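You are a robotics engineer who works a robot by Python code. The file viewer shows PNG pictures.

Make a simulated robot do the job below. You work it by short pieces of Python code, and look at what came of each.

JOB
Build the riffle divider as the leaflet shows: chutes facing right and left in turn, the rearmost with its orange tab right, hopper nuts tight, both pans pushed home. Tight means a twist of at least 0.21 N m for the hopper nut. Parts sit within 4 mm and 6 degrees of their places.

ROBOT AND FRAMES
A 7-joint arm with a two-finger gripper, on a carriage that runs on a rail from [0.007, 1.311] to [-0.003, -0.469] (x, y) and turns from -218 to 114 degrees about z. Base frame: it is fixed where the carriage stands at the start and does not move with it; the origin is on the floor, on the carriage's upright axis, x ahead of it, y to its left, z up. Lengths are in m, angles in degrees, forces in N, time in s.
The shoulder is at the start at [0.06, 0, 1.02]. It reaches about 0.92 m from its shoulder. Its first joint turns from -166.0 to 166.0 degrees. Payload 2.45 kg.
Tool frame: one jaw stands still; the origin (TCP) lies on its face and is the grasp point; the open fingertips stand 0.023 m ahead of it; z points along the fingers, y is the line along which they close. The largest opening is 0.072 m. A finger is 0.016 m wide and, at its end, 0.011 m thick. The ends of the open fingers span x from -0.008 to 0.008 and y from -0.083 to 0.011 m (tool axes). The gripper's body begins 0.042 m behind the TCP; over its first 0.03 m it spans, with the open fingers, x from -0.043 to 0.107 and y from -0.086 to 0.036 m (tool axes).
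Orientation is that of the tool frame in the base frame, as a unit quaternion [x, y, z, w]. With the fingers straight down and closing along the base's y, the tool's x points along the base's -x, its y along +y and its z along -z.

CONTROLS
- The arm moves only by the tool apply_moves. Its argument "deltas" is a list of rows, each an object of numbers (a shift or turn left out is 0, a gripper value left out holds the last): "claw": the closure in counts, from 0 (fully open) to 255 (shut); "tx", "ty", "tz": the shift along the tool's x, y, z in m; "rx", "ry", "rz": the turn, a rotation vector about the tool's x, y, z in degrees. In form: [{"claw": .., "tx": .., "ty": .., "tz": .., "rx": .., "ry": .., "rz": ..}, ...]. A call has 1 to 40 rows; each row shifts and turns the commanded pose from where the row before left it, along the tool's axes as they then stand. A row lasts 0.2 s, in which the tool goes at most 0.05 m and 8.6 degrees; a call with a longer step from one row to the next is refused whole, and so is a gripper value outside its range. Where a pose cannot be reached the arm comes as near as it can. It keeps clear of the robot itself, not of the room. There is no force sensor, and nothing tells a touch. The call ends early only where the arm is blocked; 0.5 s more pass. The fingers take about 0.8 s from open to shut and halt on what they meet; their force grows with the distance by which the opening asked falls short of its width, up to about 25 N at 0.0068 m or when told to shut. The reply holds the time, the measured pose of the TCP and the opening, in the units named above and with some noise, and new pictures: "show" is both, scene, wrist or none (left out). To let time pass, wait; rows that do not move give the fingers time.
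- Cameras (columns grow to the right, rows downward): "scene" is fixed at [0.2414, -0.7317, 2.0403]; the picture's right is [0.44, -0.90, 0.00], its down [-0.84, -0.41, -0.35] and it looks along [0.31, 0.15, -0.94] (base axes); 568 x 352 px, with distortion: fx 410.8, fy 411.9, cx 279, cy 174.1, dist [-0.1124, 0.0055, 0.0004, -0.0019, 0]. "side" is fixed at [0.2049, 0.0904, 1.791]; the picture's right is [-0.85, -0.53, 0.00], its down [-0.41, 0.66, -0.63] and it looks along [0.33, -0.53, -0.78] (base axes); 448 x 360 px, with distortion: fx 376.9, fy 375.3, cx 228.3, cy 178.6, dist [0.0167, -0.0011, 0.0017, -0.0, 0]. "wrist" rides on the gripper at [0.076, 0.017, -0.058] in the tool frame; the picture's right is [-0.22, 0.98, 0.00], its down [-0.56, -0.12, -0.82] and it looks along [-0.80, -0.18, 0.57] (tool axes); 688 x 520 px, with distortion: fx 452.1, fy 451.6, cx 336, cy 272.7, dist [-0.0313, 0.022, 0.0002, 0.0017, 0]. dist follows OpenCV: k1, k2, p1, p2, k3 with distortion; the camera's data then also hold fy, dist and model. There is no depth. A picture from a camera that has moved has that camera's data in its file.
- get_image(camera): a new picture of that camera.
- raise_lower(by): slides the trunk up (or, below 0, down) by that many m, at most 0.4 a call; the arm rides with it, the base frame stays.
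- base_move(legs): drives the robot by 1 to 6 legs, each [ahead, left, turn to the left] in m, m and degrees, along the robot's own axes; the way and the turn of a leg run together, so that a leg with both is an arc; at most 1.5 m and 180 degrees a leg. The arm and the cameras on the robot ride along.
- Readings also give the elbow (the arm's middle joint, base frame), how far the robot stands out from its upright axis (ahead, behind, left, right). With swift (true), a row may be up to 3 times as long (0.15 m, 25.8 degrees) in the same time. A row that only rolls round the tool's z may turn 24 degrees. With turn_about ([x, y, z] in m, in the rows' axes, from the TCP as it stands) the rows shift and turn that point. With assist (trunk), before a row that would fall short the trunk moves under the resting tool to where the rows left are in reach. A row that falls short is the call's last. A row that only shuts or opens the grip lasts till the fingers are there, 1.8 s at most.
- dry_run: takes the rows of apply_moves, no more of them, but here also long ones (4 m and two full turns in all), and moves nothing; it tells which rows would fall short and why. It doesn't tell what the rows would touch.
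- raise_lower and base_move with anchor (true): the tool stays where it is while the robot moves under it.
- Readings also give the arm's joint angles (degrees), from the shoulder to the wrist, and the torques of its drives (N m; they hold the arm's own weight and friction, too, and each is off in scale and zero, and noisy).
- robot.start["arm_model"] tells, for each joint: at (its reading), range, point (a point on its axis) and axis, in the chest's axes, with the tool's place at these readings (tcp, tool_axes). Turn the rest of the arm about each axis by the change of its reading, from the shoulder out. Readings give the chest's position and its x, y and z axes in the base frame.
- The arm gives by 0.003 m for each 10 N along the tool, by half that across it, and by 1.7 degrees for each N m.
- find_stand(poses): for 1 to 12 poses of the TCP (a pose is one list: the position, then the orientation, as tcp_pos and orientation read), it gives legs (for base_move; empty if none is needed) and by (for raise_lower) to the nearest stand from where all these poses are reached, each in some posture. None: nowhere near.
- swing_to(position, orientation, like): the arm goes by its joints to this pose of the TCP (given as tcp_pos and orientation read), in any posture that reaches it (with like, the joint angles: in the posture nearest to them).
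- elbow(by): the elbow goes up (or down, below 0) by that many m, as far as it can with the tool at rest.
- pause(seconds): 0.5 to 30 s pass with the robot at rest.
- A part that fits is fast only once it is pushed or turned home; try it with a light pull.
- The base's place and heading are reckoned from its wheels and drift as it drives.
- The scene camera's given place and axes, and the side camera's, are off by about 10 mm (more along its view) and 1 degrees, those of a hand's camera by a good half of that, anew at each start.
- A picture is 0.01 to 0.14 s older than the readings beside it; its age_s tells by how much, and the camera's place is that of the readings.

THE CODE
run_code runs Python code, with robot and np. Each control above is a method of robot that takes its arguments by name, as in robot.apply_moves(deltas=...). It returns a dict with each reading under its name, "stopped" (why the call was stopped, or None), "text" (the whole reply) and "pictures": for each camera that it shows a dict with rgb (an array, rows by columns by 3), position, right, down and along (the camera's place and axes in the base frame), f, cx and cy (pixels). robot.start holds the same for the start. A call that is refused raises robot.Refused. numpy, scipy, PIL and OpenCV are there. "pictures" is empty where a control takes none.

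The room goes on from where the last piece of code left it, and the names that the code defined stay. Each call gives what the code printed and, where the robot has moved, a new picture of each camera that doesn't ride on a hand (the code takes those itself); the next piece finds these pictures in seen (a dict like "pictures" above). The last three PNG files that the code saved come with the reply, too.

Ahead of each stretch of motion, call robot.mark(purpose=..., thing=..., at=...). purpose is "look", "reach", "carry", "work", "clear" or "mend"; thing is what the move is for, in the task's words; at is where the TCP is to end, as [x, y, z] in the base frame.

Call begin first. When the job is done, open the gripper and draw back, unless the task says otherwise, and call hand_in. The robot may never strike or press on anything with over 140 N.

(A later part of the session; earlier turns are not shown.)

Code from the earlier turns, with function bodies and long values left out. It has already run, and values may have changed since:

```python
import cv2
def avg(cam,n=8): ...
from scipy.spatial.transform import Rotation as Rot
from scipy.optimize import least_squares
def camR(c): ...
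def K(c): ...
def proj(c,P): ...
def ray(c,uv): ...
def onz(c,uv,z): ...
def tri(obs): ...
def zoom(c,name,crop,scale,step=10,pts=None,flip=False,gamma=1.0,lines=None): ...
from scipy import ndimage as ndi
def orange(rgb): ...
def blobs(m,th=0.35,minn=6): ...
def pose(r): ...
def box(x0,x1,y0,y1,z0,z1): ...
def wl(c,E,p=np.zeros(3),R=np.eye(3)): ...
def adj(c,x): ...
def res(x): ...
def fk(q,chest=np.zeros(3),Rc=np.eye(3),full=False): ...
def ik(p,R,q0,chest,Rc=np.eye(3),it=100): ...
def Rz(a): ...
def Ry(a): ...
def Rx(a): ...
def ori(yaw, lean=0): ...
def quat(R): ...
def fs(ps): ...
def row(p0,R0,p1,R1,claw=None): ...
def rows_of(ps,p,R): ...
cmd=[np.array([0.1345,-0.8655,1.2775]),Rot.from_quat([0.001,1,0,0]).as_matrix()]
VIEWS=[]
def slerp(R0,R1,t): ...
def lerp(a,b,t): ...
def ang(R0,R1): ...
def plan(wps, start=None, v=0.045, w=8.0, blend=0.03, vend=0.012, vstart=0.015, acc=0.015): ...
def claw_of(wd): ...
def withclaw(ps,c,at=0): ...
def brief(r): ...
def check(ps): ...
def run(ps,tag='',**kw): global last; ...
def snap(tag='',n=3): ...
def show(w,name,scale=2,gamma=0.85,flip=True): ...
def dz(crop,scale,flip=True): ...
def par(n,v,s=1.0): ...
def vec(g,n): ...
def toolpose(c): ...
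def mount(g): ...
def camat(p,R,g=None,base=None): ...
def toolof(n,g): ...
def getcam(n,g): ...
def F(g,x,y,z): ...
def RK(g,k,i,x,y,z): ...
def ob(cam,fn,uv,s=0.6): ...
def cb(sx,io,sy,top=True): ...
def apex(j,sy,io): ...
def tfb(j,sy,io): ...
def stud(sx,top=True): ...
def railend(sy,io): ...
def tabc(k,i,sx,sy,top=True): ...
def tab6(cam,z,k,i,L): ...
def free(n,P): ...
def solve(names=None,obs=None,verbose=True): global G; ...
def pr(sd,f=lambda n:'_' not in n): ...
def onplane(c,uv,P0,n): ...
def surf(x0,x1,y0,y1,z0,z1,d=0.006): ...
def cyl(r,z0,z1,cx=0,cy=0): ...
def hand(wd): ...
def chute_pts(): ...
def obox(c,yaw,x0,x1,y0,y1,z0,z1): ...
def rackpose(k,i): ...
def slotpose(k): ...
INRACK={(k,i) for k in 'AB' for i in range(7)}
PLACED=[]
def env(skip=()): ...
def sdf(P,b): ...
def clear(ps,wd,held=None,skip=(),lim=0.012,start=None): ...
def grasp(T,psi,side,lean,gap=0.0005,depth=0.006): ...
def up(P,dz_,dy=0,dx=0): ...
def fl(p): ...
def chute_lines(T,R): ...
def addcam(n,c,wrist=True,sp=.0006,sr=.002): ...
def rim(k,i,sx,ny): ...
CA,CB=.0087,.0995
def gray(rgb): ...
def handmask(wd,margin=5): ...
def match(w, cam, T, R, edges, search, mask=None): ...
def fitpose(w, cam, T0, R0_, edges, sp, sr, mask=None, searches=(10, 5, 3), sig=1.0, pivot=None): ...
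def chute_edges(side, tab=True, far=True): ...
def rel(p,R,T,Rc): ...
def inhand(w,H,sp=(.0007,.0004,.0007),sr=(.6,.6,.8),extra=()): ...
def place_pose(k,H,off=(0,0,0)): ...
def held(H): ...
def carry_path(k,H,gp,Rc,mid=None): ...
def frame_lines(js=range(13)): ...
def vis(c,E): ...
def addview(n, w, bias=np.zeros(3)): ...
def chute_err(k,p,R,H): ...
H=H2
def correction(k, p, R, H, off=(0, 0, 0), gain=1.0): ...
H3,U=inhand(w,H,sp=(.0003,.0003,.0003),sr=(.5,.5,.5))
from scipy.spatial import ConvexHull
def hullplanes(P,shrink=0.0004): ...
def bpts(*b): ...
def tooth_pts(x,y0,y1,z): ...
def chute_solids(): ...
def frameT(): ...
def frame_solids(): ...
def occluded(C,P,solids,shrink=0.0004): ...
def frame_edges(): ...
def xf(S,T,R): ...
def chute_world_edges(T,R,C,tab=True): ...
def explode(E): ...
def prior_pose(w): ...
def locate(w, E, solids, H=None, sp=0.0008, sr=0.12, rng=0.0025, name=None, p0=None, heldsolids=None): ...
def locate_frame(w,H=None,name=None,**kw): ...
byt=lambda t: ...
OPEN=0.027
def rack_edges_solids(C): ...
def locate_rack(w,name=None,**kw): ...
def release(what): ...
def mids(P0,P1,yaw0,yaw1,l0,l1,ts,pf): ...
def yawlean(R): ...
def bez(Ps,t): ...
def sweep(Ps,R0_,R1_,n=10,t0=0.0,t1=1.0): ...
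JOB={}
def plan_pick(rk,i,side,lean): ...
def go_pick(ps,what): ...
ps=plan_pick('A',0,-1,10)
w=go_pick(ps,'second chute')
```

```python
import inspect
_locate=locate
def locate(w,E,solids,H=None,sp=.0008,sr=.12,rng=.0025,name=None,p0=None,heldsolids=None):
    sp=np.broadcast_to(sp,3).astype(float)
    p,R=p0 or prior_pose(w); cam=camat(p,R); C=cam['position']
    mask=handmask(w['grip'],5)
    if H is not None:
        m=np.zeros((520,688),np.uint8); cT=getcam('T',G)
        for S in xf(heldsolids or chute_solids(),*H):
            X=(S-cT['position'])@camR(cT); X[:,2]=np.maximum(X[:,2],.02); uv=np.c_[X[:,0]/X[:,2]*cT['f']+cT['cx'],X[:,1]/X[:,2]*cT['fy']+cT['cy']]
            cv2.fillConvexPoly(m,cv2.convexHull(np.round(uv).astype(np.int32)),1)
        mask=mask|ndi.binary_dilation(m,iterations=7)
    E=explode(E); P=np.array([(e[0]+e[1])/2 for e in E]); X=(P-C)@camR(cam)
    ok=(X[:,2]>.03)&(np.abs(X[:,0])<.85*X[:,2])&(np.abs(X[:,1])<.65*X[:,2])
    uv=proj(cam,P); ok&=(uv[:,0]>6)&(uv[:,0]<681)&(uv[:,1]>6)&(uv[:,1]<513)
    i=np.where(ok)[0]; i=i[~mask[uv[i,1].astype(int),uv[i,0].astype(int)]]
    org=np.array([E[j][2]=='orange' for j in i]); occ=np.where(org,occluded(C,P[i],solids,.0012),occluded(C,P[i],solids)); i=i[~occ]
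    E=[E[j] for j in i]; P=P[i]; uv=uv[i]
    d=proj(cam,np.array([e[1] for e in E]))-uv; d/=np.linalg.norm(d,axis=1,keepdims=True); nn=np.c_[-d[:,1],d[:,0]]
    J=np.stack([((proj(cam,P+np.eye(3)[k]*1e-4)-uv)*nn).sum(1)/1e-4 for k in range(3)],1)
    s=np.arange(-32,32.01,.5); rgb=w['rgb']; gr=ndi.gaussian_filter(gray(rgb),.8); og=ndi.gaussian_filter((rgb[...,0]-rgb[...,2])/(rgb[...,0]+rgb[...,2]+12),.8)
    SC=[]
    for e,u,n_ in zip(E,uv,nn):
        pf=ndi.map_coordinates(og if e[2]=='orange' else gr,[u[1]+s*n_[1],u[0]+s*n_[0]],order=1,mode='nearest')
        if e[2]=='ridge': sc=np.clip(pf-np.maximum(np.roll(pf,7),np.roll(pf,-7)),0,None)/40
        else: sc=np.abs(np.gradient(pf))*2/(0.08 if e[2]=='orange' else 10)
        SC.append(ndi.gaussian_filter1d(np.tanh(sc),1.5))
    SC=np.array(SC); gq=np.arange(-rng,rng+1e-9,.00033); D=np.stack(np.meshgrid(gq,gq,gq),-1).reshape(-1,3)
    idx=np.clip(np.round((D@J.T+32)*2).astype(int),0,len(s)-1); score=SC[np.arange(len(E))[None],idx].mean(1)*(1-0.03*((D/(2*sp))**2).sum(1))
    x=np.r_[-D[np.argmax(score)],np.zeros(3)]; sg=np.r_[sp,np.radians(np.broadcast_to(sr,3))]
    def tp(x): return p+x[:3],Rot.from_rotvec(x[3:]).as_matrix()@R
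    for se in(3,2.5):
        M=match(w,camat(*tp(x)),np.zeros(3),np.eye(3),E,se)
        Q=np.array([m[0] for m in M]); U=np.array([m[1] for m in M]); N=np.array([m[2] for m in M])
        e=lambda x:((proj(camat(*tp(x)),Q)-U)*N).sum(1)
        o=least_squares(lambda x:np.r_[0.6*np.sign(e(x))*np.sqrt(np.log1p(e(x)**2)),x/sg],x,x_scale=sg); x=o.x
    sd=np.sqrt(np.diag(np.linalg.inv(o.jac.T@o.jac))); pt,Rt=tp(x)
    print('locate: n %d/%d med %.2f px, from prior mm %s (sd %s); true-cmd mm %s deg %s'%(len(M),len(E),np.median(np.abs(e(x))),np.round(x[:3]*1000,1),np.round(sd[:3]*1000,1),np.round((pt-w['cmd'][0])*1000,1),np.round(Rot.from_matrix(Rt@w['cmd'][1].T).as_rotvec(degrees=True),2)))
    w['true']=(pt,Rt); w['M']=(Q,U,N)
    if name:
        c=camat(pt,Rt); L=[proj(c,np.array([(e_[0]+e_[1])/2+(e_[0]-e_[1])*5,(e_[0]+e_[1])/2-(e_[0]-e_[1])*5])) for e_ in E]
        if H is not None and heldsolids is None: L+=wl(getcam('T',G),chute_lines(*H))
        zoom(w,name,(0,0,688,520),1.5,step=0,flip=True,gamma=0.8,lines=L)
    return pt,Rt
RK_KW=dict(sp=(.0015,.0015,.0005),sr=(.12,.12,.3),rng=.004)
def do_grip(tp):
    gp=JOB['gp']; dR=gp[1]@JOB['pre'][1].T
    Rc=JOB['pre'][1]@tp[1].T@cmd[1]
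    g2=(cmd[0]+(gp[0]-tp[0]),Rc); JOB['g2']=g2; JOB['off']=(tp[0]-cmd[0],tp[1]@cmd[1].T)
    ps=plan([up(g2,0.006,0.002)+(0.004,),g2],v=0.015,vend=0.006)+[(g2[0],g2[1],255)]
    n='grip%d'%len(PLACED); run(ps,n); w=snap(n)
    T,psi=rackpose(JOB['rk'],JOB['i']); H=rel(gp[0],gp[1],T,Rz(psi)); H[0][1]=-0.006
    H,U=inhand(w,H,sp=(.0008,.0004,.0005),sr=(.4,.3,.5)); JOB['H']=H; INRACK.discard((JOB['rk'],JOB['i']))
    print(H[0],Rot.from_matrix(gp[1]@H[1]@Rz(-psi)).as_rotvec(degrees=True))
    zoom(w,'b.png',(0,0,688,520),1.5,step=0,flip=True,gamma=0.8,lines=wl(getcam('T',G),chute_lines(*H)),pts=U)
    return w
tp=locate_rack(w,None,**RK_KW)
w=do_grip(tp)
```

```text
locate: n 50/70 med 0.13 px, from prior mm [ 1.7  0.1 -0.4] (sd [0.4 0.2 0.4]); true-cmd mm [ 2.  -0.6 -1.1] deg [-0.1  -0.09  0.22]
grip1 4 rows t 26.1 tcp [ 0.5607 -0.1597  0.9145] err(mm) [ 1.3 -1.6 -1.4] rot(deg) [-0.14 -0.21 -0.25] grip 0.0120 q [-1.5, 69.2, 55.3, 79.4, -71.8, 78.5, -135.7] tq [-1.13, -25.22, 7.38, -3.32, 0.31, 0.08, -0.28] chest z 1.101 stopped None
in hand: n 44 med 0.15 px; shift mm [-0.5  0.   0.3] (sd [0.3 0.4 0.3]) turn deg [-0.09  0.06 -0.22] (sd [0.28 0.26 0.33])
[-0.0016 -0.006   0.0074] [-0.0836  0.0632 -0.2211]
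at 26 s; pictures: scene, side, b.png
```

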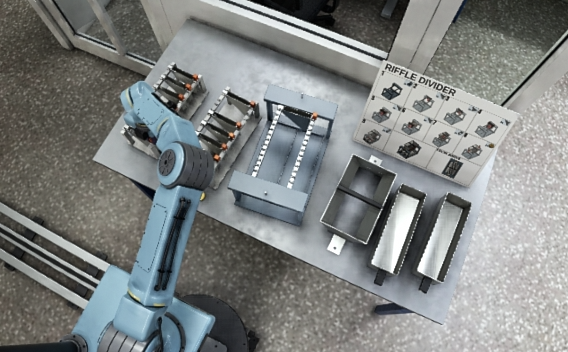

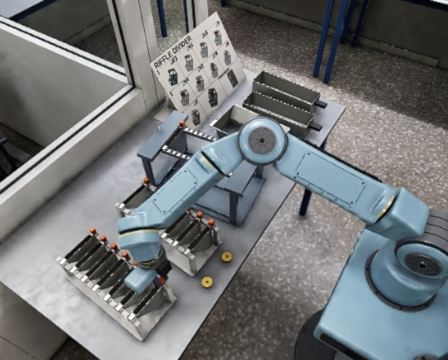

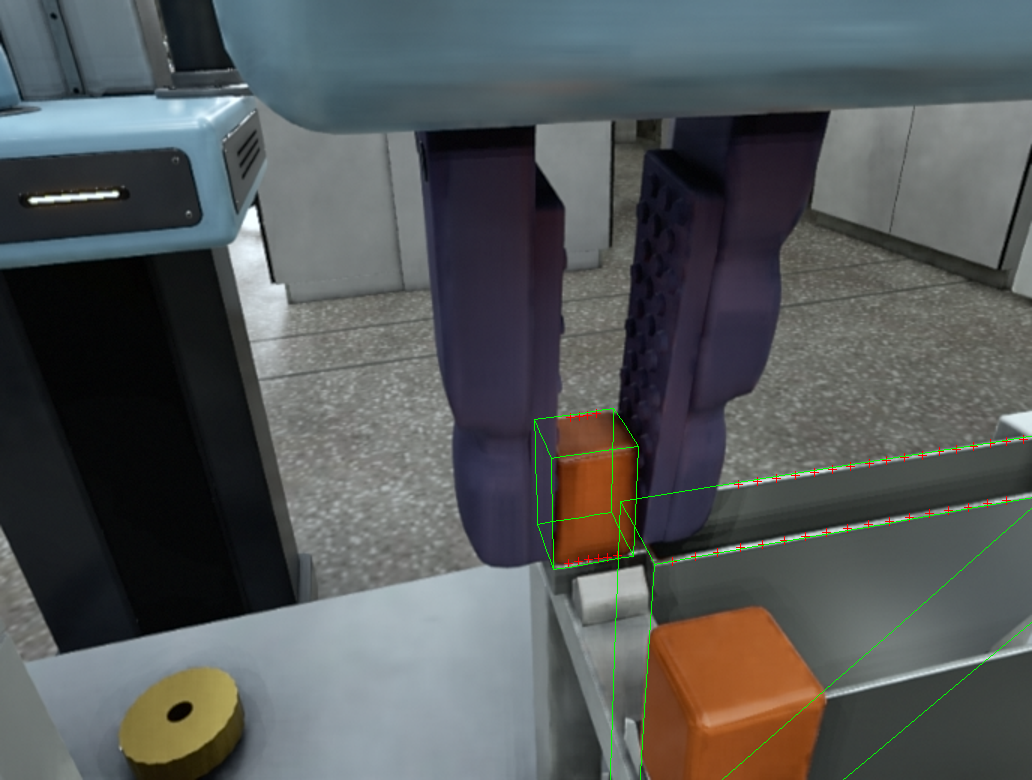

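```python
BIAS={0:np.array([.0015,-.0015,-.001]),1:np.array([.0012,-.001,-.001])}
def plan_carry(k,xo=(-.016,-.007,-.003),zc=1.135):
    H=JOB['H']; s=1 if k%2==0 else -1; b=BIAS[k%2]; ey=(cmd[1]@H[1])[:,1]
    pp=lambda off:(place_pose(k,H,off)[0]-b,place_pose(k,H,off)[1])
    hov=pp((xo[2],s*.0015,.016)); mid=pp((xo[1],s*.004,.05)); top=pp((xo[0],s*.005,.112))
    a=(cmd[0]+[0,0,.02],cmd[1]); l=(cmd[0]+ey*.003+[0,0,.112],cmd[1])
    p1=np.array([l[0][0],l[0][1],zc+.03]); p2=np.array([top[0][0],top[0][1],zc+.02])
    dy=abs(l[0][1]-top[0][1])
    if dy<.26: p1[2]+=.02
    ps=plan([a+(.005,),l+(.02,)]+sweep([l[0],p1,p2,top[0]],l[1],top[1],n=12,t0=.05,t1=.92)+[top+(.02,),mid+(.02,),hov],vstart=.008,vend=.008,acc=.01)
    JOB.update(k=k)
    print(len(ps),'all:',clear(ps[4:],.012,held(H),start=ps[3],lim=.01),'\n   cruise:',clear(ps[5:-5],.012,held(H),start=ps[4],lim=.025),'|',check(ps)); return ps
def go_carry(ps):
    k=JOB['k']; robot.mark(purpose='carry',thing=JOB['what'],at=fl(place_pose(k,JOB['H'])[0]))
    run(ps,'hov%d'%k); w=snap('hov%d'%k)
    H,U=inhand(w,JOB['H'],sp=(.0003,.0003,.0003),sr=(.5,.4,.6)); JOB['H']=H
    tp=locate_frame(w,H,'a.png',sp=(.001,.001,.0007)); print(chute_err(k,*tp,H)); JOB['tp']=tp
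    return w
ps=plan_carry(1)
```

```text
30 all: reach 0.692; held-rail1 1.4@25, held-rail-1 1.9@25, held-bodyk0 6.1@25, held-tabk0 8.3@25 
   cruise: reach 0.690;  | every row is in reach
at 26 s; pictures: scene, side
```

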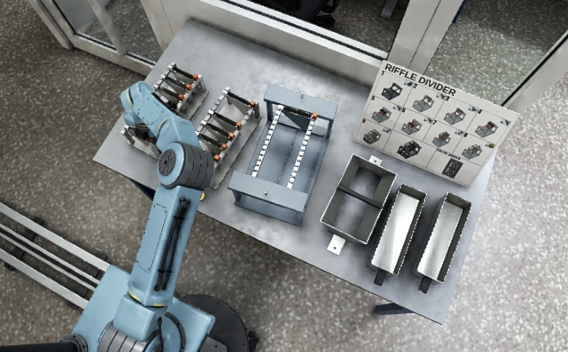

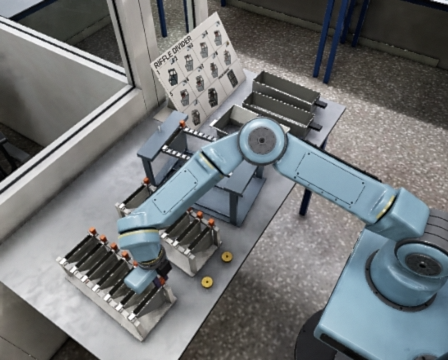

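```python
w=go_carry(ps)
```

```text
hov1 30 rows t 32.5 tcp [ 0.7706 -0.4772  1.0037] err(mm) [ 0.4 -0.7 -1.7] rot(deg) [ 0.04 -0.16 -0.02] grip 0.0120 q [13.9, 62.5, 32.3, 53.8, -51.4, 71.4, -12.0] tq [-1.49, -29.44, 3.68, -6.26, -0.03, -0.19, -0.33] chest z 1.101 stopped None
in hand: n 44 med 0.14 px; shift mm [0. 0. 0.] (sd [0.2 0.3 0.2]) turn deg [-0.06 -0.18  0.09] (sd [0.33 0.32 0.38])
locate: n 63/66 med 0.47 px, from prior mm [ 0.8 -1.7 -0.5] (sd [0.4 0.2 0.3]); true-cmd mm [ 1.  -2.1 -1.6] deg [0.09 0.03 0.02]
near lug [-3.4 -2.5 15.4] far lug [-3.2 -2.5 15.1] outlet [-3.7 -2.3 15.3]
at 33 s; pictures: scene, side, a.png
```

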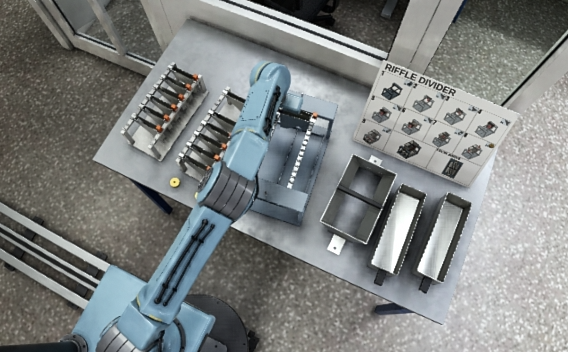

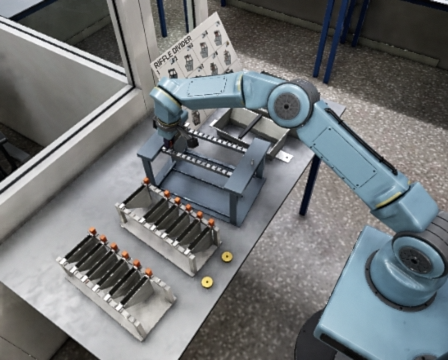

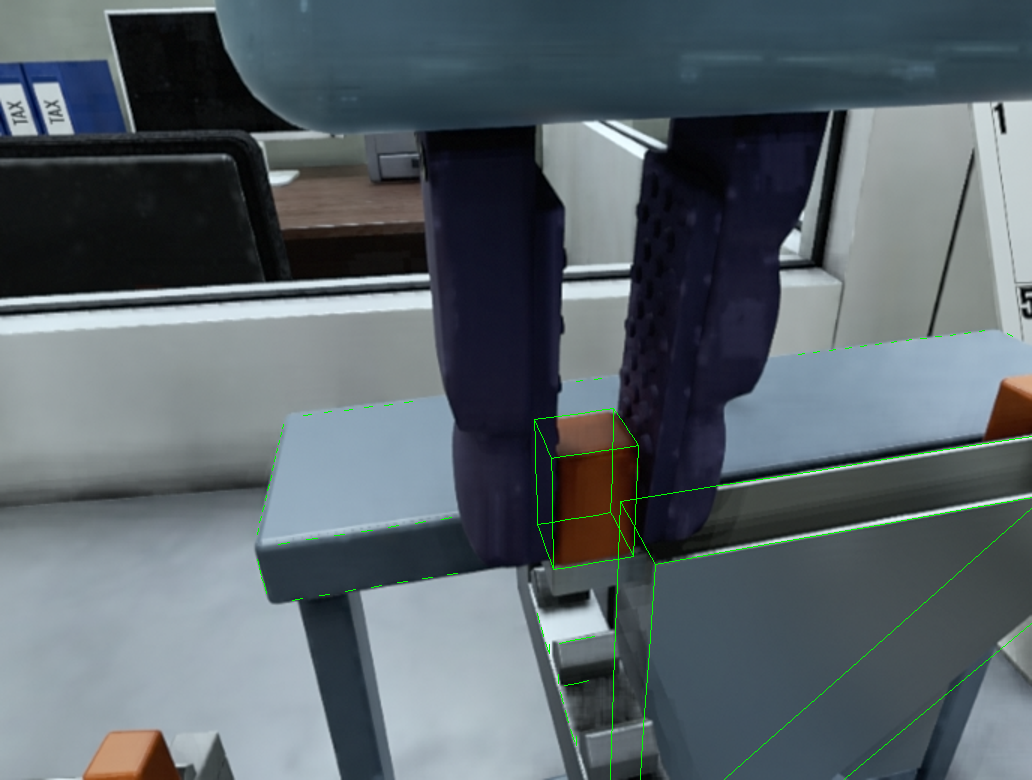

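```python
def seat(zoff=-.0012,extra=(0,0,0),gain=0.6):
    k=JOB['k']; H=JOB['H']
    fin=correction(k,*JOB['tp'],H,np.array([-.0002,0,zoff])+extra,gain=gain)
    print('move',np.round((fin[0]-cmd[0])*1000,1),np.round(Rot.from_matrix(fin[1]@cmd[1].T).as_rotvec(degrees=True),2))
    ps=[(fin[0]+[0,0,h],fin[1]) for h in(.0135,.0085,.003,0)]
    run(ps,'seat%d'%k); w=snap('seat%d'%k)
    H,U=inhand(w,H,sp=(.0003,.0003,.0003),sr=(.5,.5,.6))
    tp=locate_frame(w,H,'b.png',sp=(.001,.001,.0007)); print(chute_err(k,*tp,H)); return w
w=seat(extra=(0,.0003,0))
```

```text
move [  2.8   3.2 -16.6] [-0.08 -0.13 -0.06]
seat1 4 rows t 33.8 tcp [ 0.7728 -0.4743  0.9886] err(mm) [-0.2 -1.  -0.2] rot(deg) [ 0.11 -0.03  0.16] grip 0.0120 q [13.4, 63.9, 31.9, 53.4, -51.4, 70.2, -11.4] tq [-1.4, -28.57, 3.15, -6.66, -0.01, -0.26, -0.35] chest z 1.101 stopped None
in hand: n 43 med 0.14 px; shift mm [ 0.1 -0.   0.1] (sd [0.2 0.3 0.2]) turn deg [ 0.04  0.19 -0.06] (sd [0.34 0.37 0.39])
locate: n 62/65 med 0.69 px, from prior mm [ 1.  -1.5 -0.3] (sd [0.5 0.2 0.3]); true-cmd mm [ 1.3 -2.3 -0.4] deg [0.15 0.12 0.16]
near lug [0.  0.2 0. ] far lug [ 0.3  0.2 -0.1] outlet [0.1 0.3 0. ]
at 34 s; pictures: scene, side, b.png
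```

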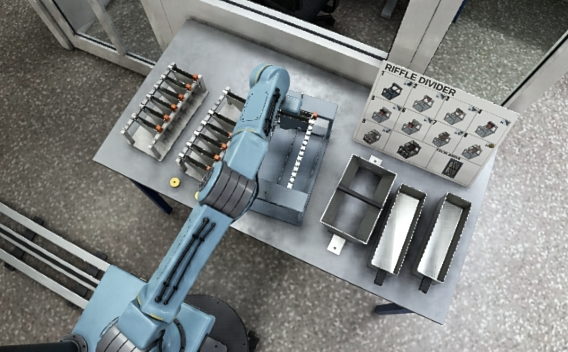

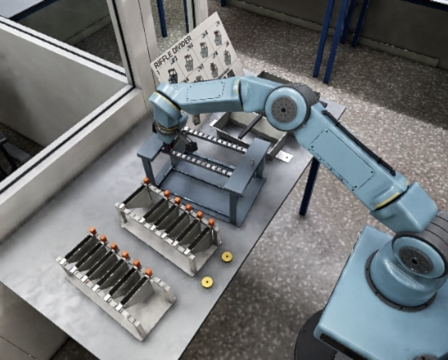

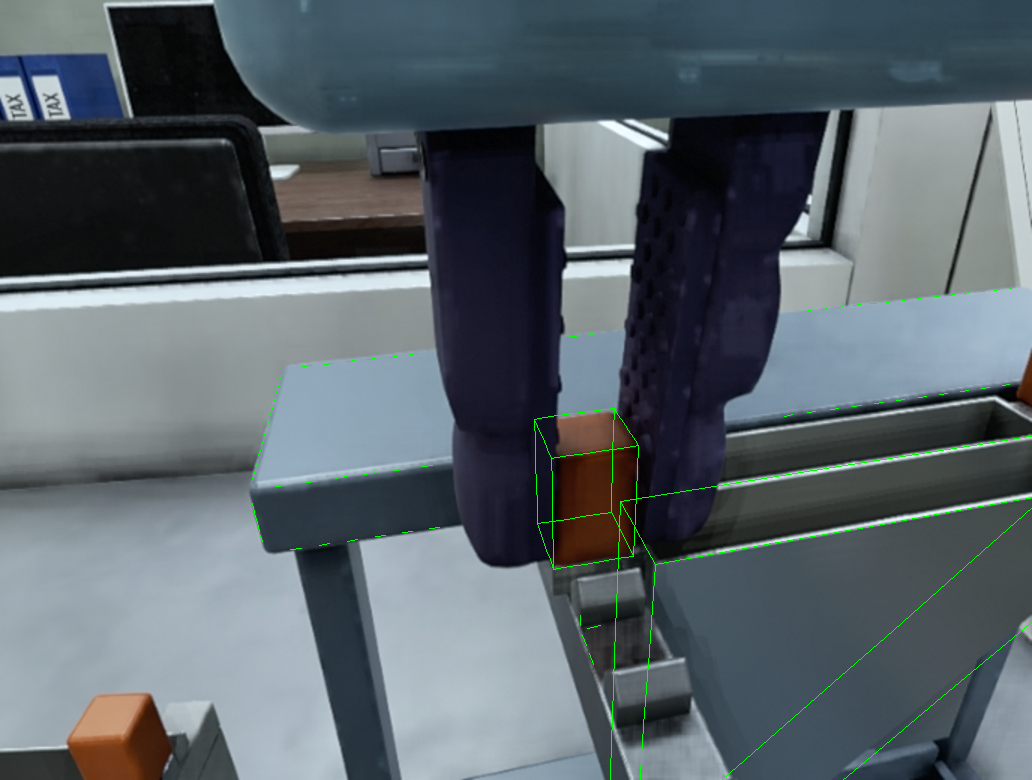

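```python
BIAS={0:np.array([.0015,-.0019,-.0012]),1:np.array([.0012,-.0021,-.0012])}
ORD='first second third fourth fifth sixth seventh eighth ninth tenth eleventh twelfth thirteenth fourteenth'.split()
def safe(ps,wd,**kw):
    t=check(ps); assert 'every row' in t,t
def next_pick(rk,i,side,lean):
    k=JOB['k']; release(ORD[k]+' chute'); PLACED.append(k)
    ps=plan_pick(rk,i,side,lean); safe(ps,OPEN)
    w=go_pick(ps,ORD[k+1]+' chute'); tp=locate_rack(w,'a.png',**RK_KW); JOB['tp']=tp
    return np.abs(tp[0]-cmd[0]).max()<.0035
if next_pick('B',4,1,12):
    w=do_grip(JOB['tp']); ps=plan_carry(2)
```

```text
open 1 rows t 34.3 tcp [ 0.773  -0.4744  0.9883] err(mm) [ 0.  -1.1 -0.5] rot(deg) [ 0.12 -0.03  0.05] grip 0.0273 q [13.4, 63.9, 31.9, 53.3, -51.3, 70.1, -11.4] tq [-1.21, -28.01, 3.24, -5.99, -0.01, -0.1, -0.26] chest z 1.101 stopped None
8 reach 0.677; fix-tabB4 11.6@5 | every row is in reach
pre2 8 rows t 36.3 tcp [ 0.7147 -0.3686  0.9403] err(mm) [ 1.2 -1.8 -2.4] rot(deg) [ 0.22 -0.18  0.23] grip 0.0273 q [5.7, 58.4, 27.6, 75.3, -51.8, 50.5, 25.3] tq [-0.73, -26.46, 3.23, -6.0, -0.04, -0.1, -0.36] chest z 1.101 stopped None
locate: n 84/103 med 0.13 px, from prior mm [ 1.4 -1.  -0.6] (sd [0.3 0.2 0.3]); true-cmd mm [ 2.1 -2.2 -2. ] deg [ 0.17 -0.02  0.28]
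grip2 4 rows t 37.8 tcp [ 0.7115 -0.3698  0.9149] err(mm) [ 0.3 -2.2 -1.7] rot(deg) [-0.21  0.16 -0.25] grip 0.0122 q [5.6, 60.5, 27.7, 75.9, -54.7, 48.9, 29.0] tq [-1.64, -26.69, 3.36, -5.1, -0.02, -0.03, -0.31] chest z 1.101 stopped None
in hand: n 46 med 0.26 px; shift mm [-0.7  0.  -0.1] (sd [0.3 0.4 0.3]) turn deg [ 0.07  0.1  -0.09] (sd [0.27 0.25 0.33])
[-0.0006 -0.006   0.0076] [ 0.0827  0.0962 -0.0893]
15 all: reach 0.690; held-rail1 1.1@10, held-rail-1 4.6@10, held-bodyk1 6.3@10, held-tabk1 8.2@10 
   cruise: reach 0.688;  | every row is in reach
at 38 s; pictures: scene, side, a.png, b.png
```

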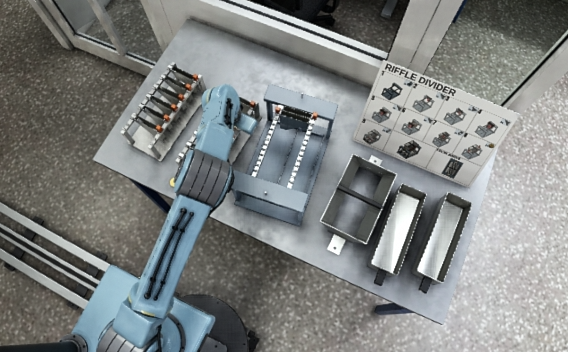

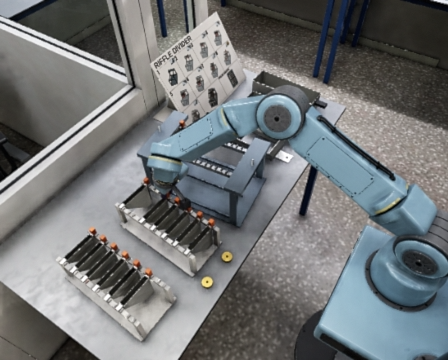

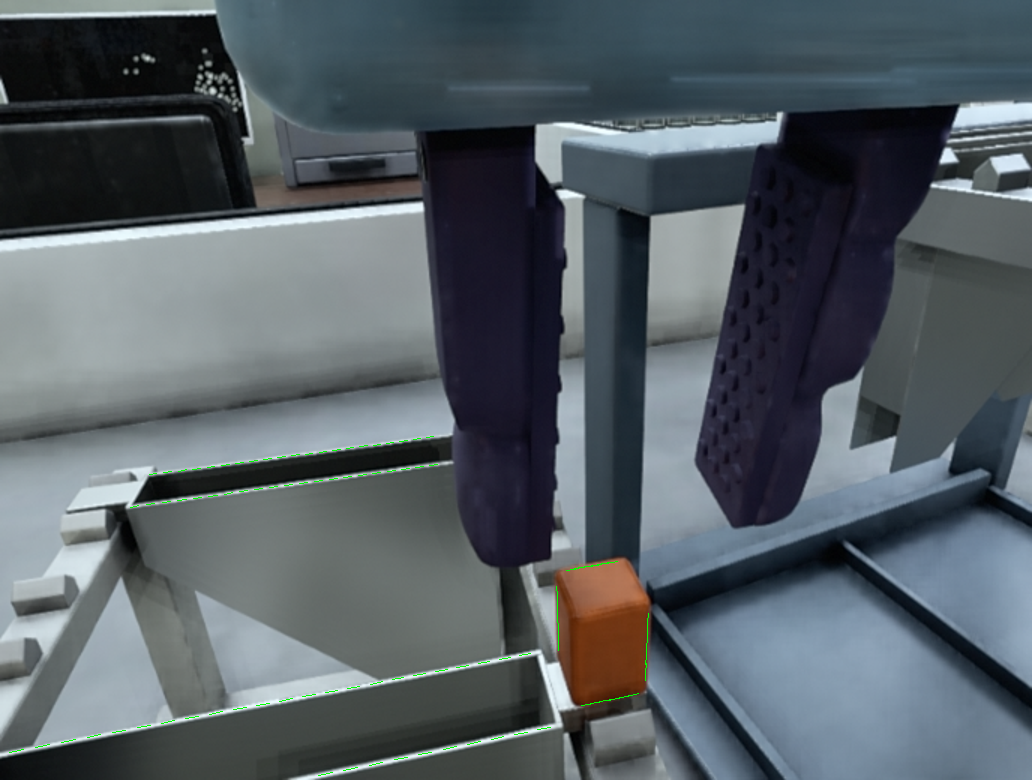

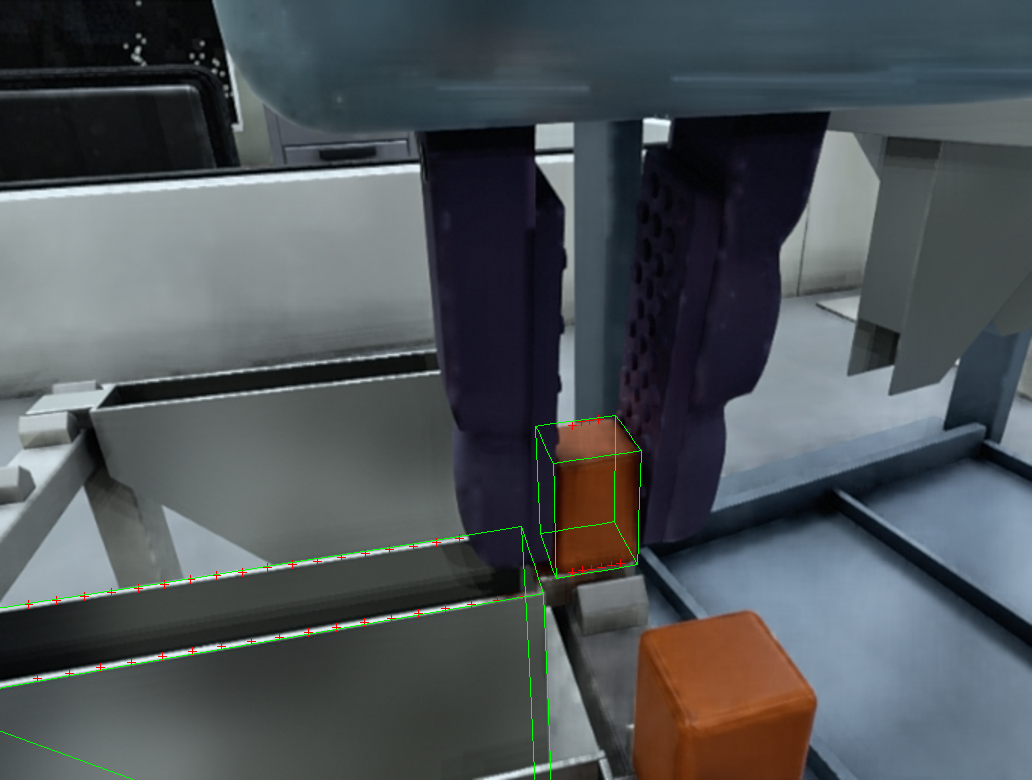

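```python
def errs(k,tp,H):
    T,ps=slotpose(k); Rf=Rz(np.degrees(G['fyaw'])); Tc=tp[0]+tp[1]@H[0]; Rc=tp[1]@H[1]
    return np.array([Rf.T@((Tc+Rc@q)-(T+Rz(ps)@q)) for q in np.array([[0,0,-.026],[0,.108,-.026],[0,.02,-.11]])])
def carry_seat(ps):
    w=go_carry(ps); k=JOB['k']; e=errs(k,JOB['tp'],JOB['H']); s=1 if k%2==0 else -1
    if np.abs(e-[-.003,s*.0015,.016]).max()<.002 and len(w['M'][0])>30: return seat()
    print('not seated yet')
w=carry_seat(ps)
```

```text
hov2 15 rows t 41.4 tcp [ 0.7634 -0.5813  1.0058] err(mm) [-0.9  0.4 -0.2] rot(deg) [-0.05  0.27 -0.46] grip 0.0121 q [23.2, 62.5, 33.1, 54.1, -49.9, 69.0, -19.9] tq [-1.51, -28.73, 3.49, -6.4, 0.03, -0.19, -0.31] chest z 1.102 stopped None
in hand: n 45 med 0.17 px; shift mm [ 0.1 -0.  -0.1] (sd [0.2 0.3 0.2]) turn deg [-0.07  0.17 -0.11] (sd [0.33 0.3  0.39])
locate: n 74/83 med 0.74 px, from prior mm [ 1.5 -2.1 -0.3] (sd [0.3 0.2 0.3]); true-cmd mm [ 1.5 -1.9 -0.5] deg [-0.08  0.38 -0.44]
near lug [-3.3  1.4 16.5] far lug [-2.3  1.4 16.3] outlet [-3.9  1.2 16.5]
move [  2.8  -1.2 -17.7] [ 0.1  -0.33  0.33]
seat2 4 rows t 42.4 tcp [ 0.7661 -0.5834  0.988 ] err(mm) [-1.  -0.6 -0.2] rot(deg) [ 0.05  0.03 -0.19] grip 0.0121 q [23.3, 64.0, 33.1, 54.3, -49.6, 66.6, -19.4] tq [-1.13, -27.64, 3.38, -6.18, -0.06, -0.08, -0.34] chest z 1.102 stopped None
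in hand: n 45 med 0.23 px; shift mm [0.  0.  0.1] (sd [0.2 0.3 0.2]) turn deg [-0.07  0.48 -0.18] (sd [0.33 0.34 0.39])
locate: n 58/71 med 0.70 px, from prior mm [ 0.7 -1.4  0.1] (sd [0.3 0.1 0.3]); true-cmd mm [ 0.4 -1.9  0.2] deg [-0.03  0.22 -0.25]
near lug [-1.5  0.1 -0.4] far lug [-1.1  0.1 -0.5] outlet [-2.2 -0.  -0.4]
at 42 s; pictures: scene, side, a.png, b.png
```

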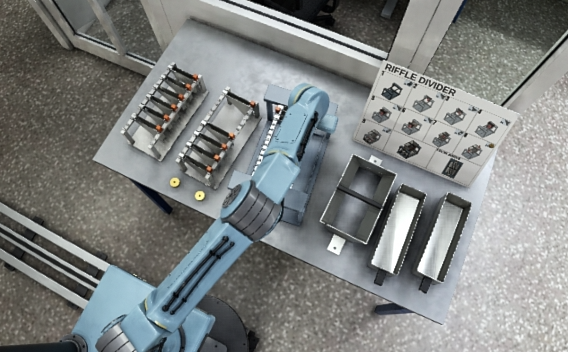

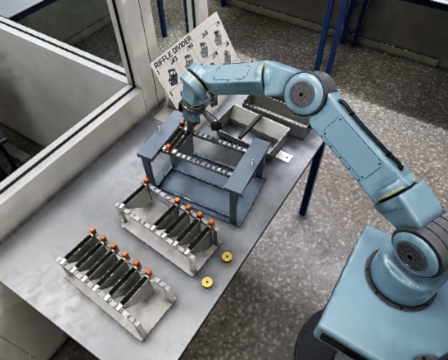

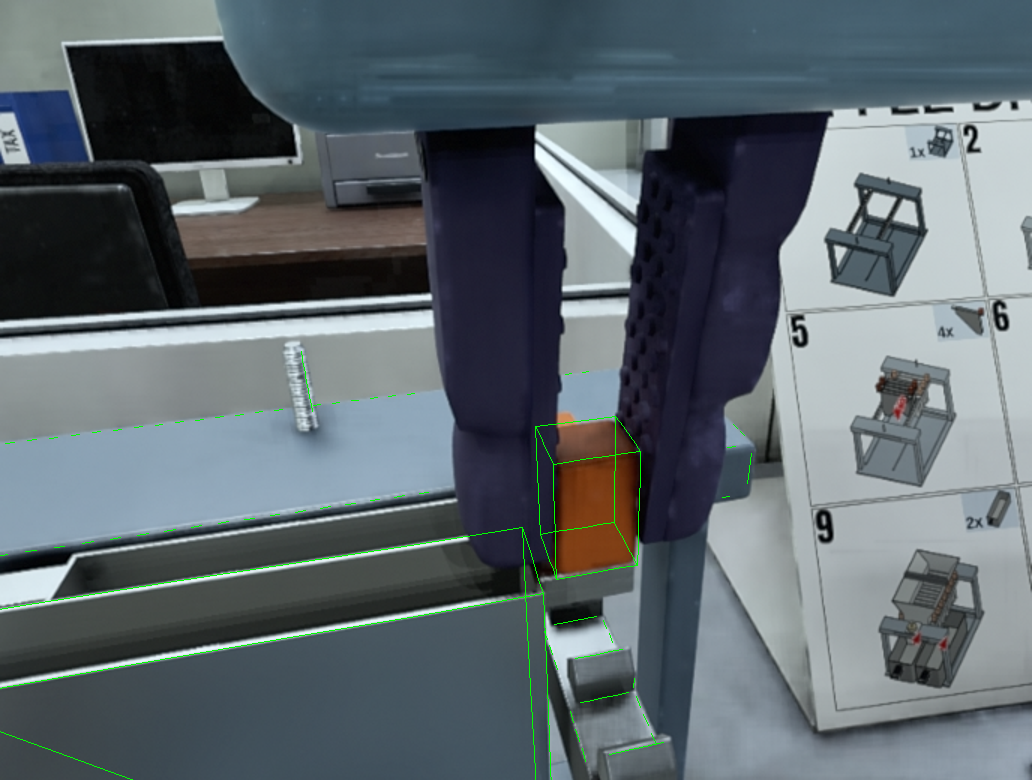

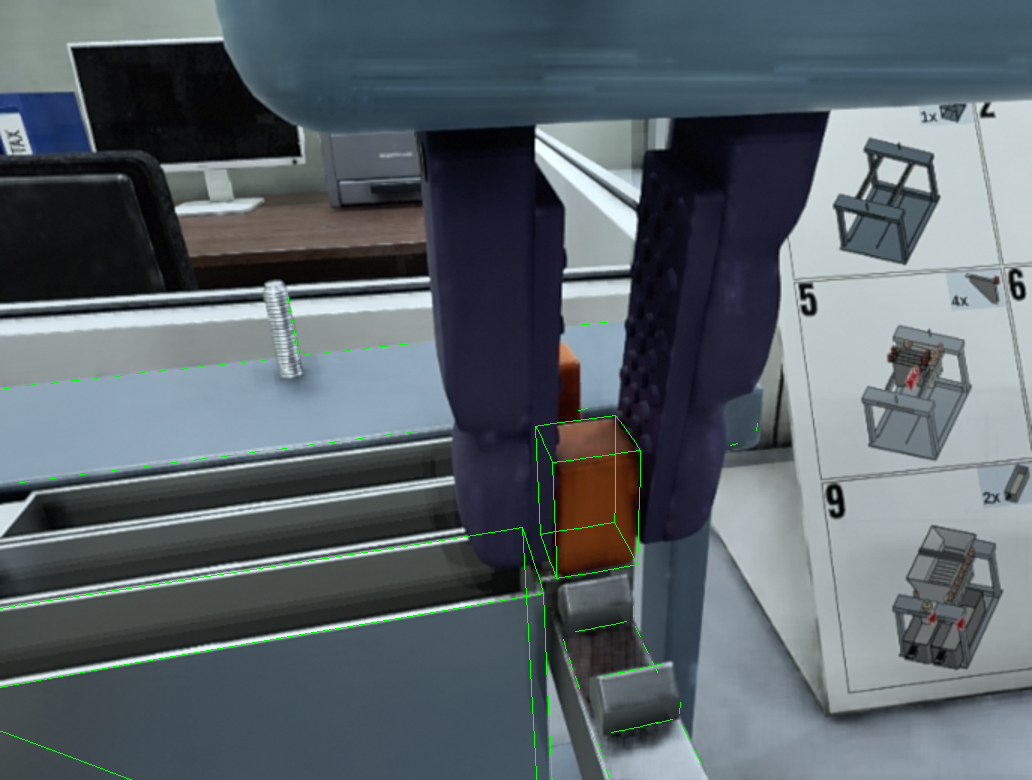

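```python
def seat(zoff=-.0012,extra=(0,0,0),gain=0.6):
    k=JOB['k']; H=JOB['H']
    fin=correction(k,*JOB['tp'],H,np.array([.0003,0,zoff])+extra,gain=gain)
    print('move',np.round((fin[0]-cmd[0])*1000,1),np.round(Rot.from_matrix(fin[1]@cmd[1].T).as_rotvec(degrees=True),2))
    ps=[(fin[0]+[0,0,h],fin[1]) for h in(.0135,.0085,.003,0)]
    run(ps,'seat%d'%k); w=snap('seat%d'%k)
    H,U=inhand(w,H,sp=(.0003,.0003,.0003),sr=(.5,.3,.6))
    tp=locate_frame(w,H,'b.png',sp=(.001,.001,.0007)); print(chute_err(k,*tp,H)); return w
if next_pick('A',1,-1,0):
    w=do_grip(JOB['tp']); ps=plan_carry(3)
```

```text
open 1 rows t 42.9 tcp [ 0.7668 -0.5851  0.9868] err(mm) [-0.3 -2.3 -1.4] rot(deg) [-0.08  0.02 -0.09] grip 0.0269 q [23.3, 64.1, 33.1, 54.3, -49.6, 66.5, -19.5] tq [-1.34, -29.14, 3.45, -6.0, 0.06, -0.32, -0.29] chest z 1.102 stopped None
25 reach 0.689;  | every row is in reach
pre3 25 rows t 48.5 tcp [ 0.6017 -0.1649  0.9407] err(mm) [ 0.8 -0.4 -2.3] rot(deg) [ 0.11 -0.12 -0.01] grip 0.0269 q [-2.6, 65.1, 52.1, 77.4, -74.2, 74.3, -134.7] tq [-1.52, -25.36, 6.63, -4.31, 0.2, -0.09, -0.29] chest z 1.100 stopped None
locate: n 59/75 med 0.17 px, from prior mm [ 1.6 -0.7 -0.2] (sd [0.3 0.2 0.4]); true-cmd mm [ 2.4 -1.3 -1.4] deg [ 0.06 -0.22  0.1 ]
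grip3 4 rows t 50.2 tcp [ 0.5988 -0.1627  0.9137] err(mm) [ 0.  -2.6 -2.7] rot(deg) [-0.16  0.01 -0.02] grip 0.0119 q [-3.6, 67.4, 50.8, 77.1, -74.7, 72.2, -133.2] tq [-1.61, -25.81, 6.48, -3.66, 0.18, 0.06, -0.29] chest z 1.100 stopped None
in hand: n 37 med 0.08 px; shift mm [-0.2 -0.   0.7] (sd [0.3 0.4 0.3]) turn deg [ 0.01 -0.04 -0.05] (sd [0.31 0.28 0.27])
[-0.0002 -0.006   0.0068] [ 0.0097 -0.0397 -0.0522]
30 all: reach 0.693; held-rail1 0.4@25, held-rail-1 3.0@25, held-bodyk2 6.0@25, held-tabk2 8.6@25 
   cruise: reach 0.692;  | every row is in reach
at 50 s; pictures: scene, side, a.png, b.png
```

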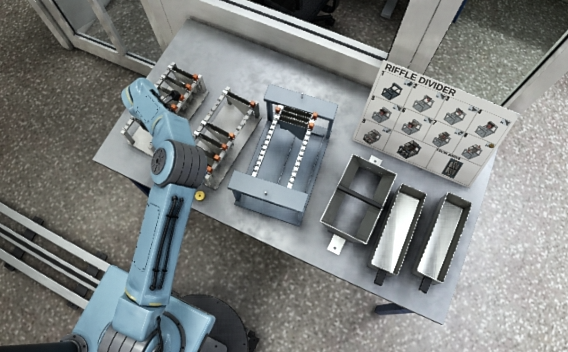

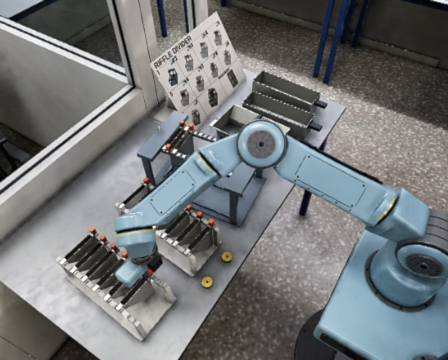

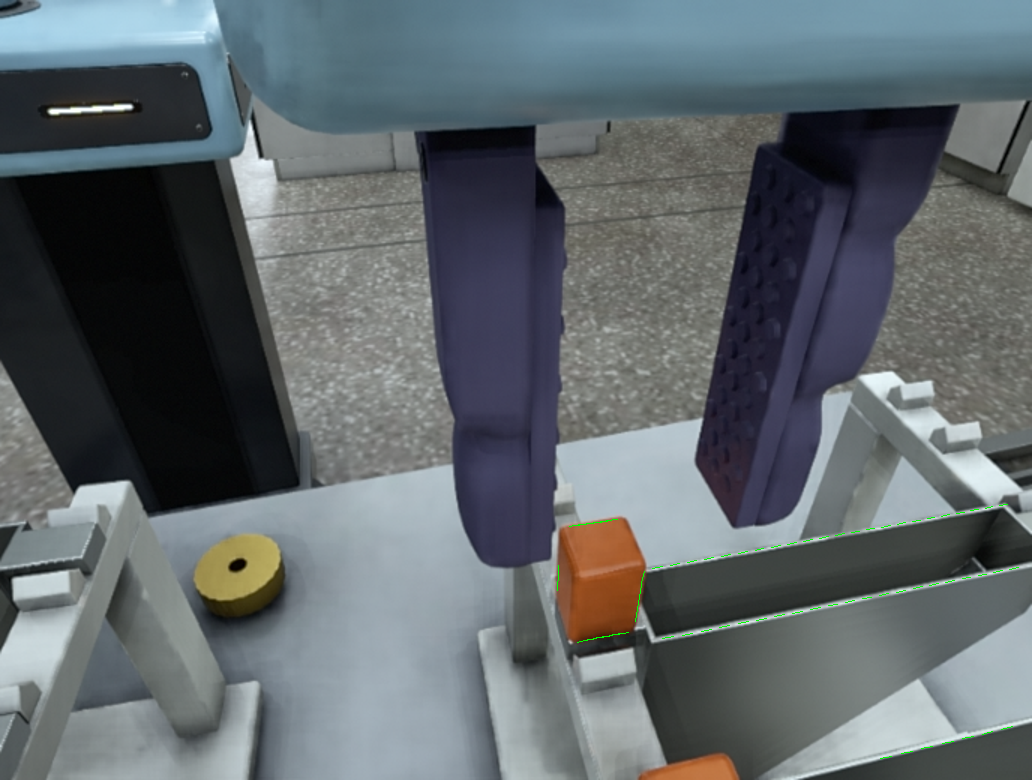

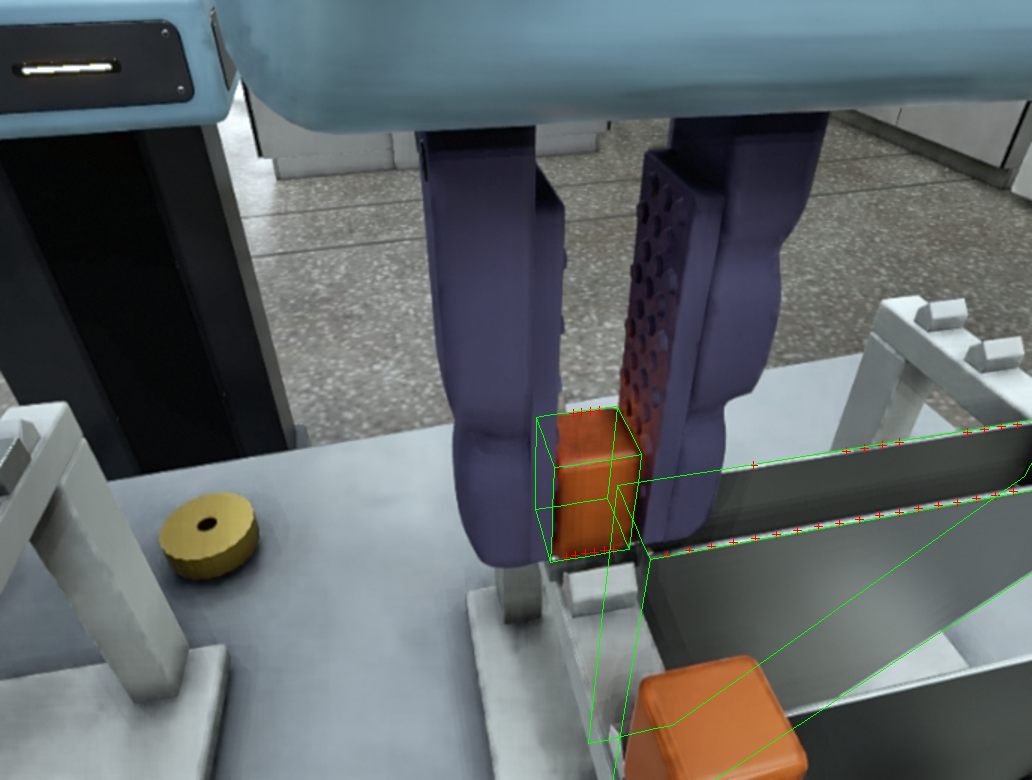

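```python
w=carry_seat(ps)
```

```text
hov3 30 rows t 56.6 tcp [ 0.7412 -0.4797  1.0046] err(mm) [ 2.2 -1.2 -0.9] rot(deg) [-0.02  0.15  0.02] grip 0.0119 q [12.8, 62.4, 30.3, 52.4, -52.7, 84.5, -18.3] tq [-1.56, -28.94, 3.49, -6.42, -0.01, 0.11, -0.31] chest z 1.100 stopped None
in hand: n 44 med 0.20 px; shift mm [-0.1  0.   0.2] (sd [0.2 0.3 0.2]) turn deg [-0.22 -0.36  0.05] (sd [0.37 0.34 0.32])
locate: n 80/83 med 0.48 px, from prior mm [ 1.3 -1.7 -0.6] (sd [0.3 0.2 0.3]); true-cmd mm [ 2.9 -2.4 -1.3] deg [0.02 0.23 0.01]
near lug [-1.5 -1.8 16. ] far lug [-1.4 -1.8 15.5] outlet [-2.4 -1.5 15.9]
move [  1.3   2.1 -17.2] [-0.12 -0.37 -0.03]
seat3 4 rows t 57.9 tcp [ 0.7427 -0.4773  0.9876] err(mm) [ 2.4 -0.9 -0.6] rot(deg) [-0.09 -0.18  0.05] grip 0.0119 q [12.9, 63.1, 30.3, 54.1, -52.3, 81.0, -16.0] tq [-1.57, -28.31, 3.0, -6.46, -0.04, 0.13, -0.3] chest z 1.100 stopped None
in hand: n 44 med 0.31 px; shift mm [ 0.2 -0.   0.2] (sd [0.2 0.3 0.2]) turn deg [ 0.49  0.19 -0.19] (sd [0.36 0.27 0.32])
locate: n 61/70 med 0.51 px, from prior mm [ 0.3 -0.8  0.3] (sd [0.5 0.3 0.3]); true-cmd mm [ 1.7 -1.2 -0.2] deg [-0.07 -0.11 -0.01]
near lug [-0.8  1.1  0.1] far lug [-1.2  1.1  1.1] outlet [-0.5  0.3  0.3]
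at 58 s; pictures: scene, side, a.png, b.png
```

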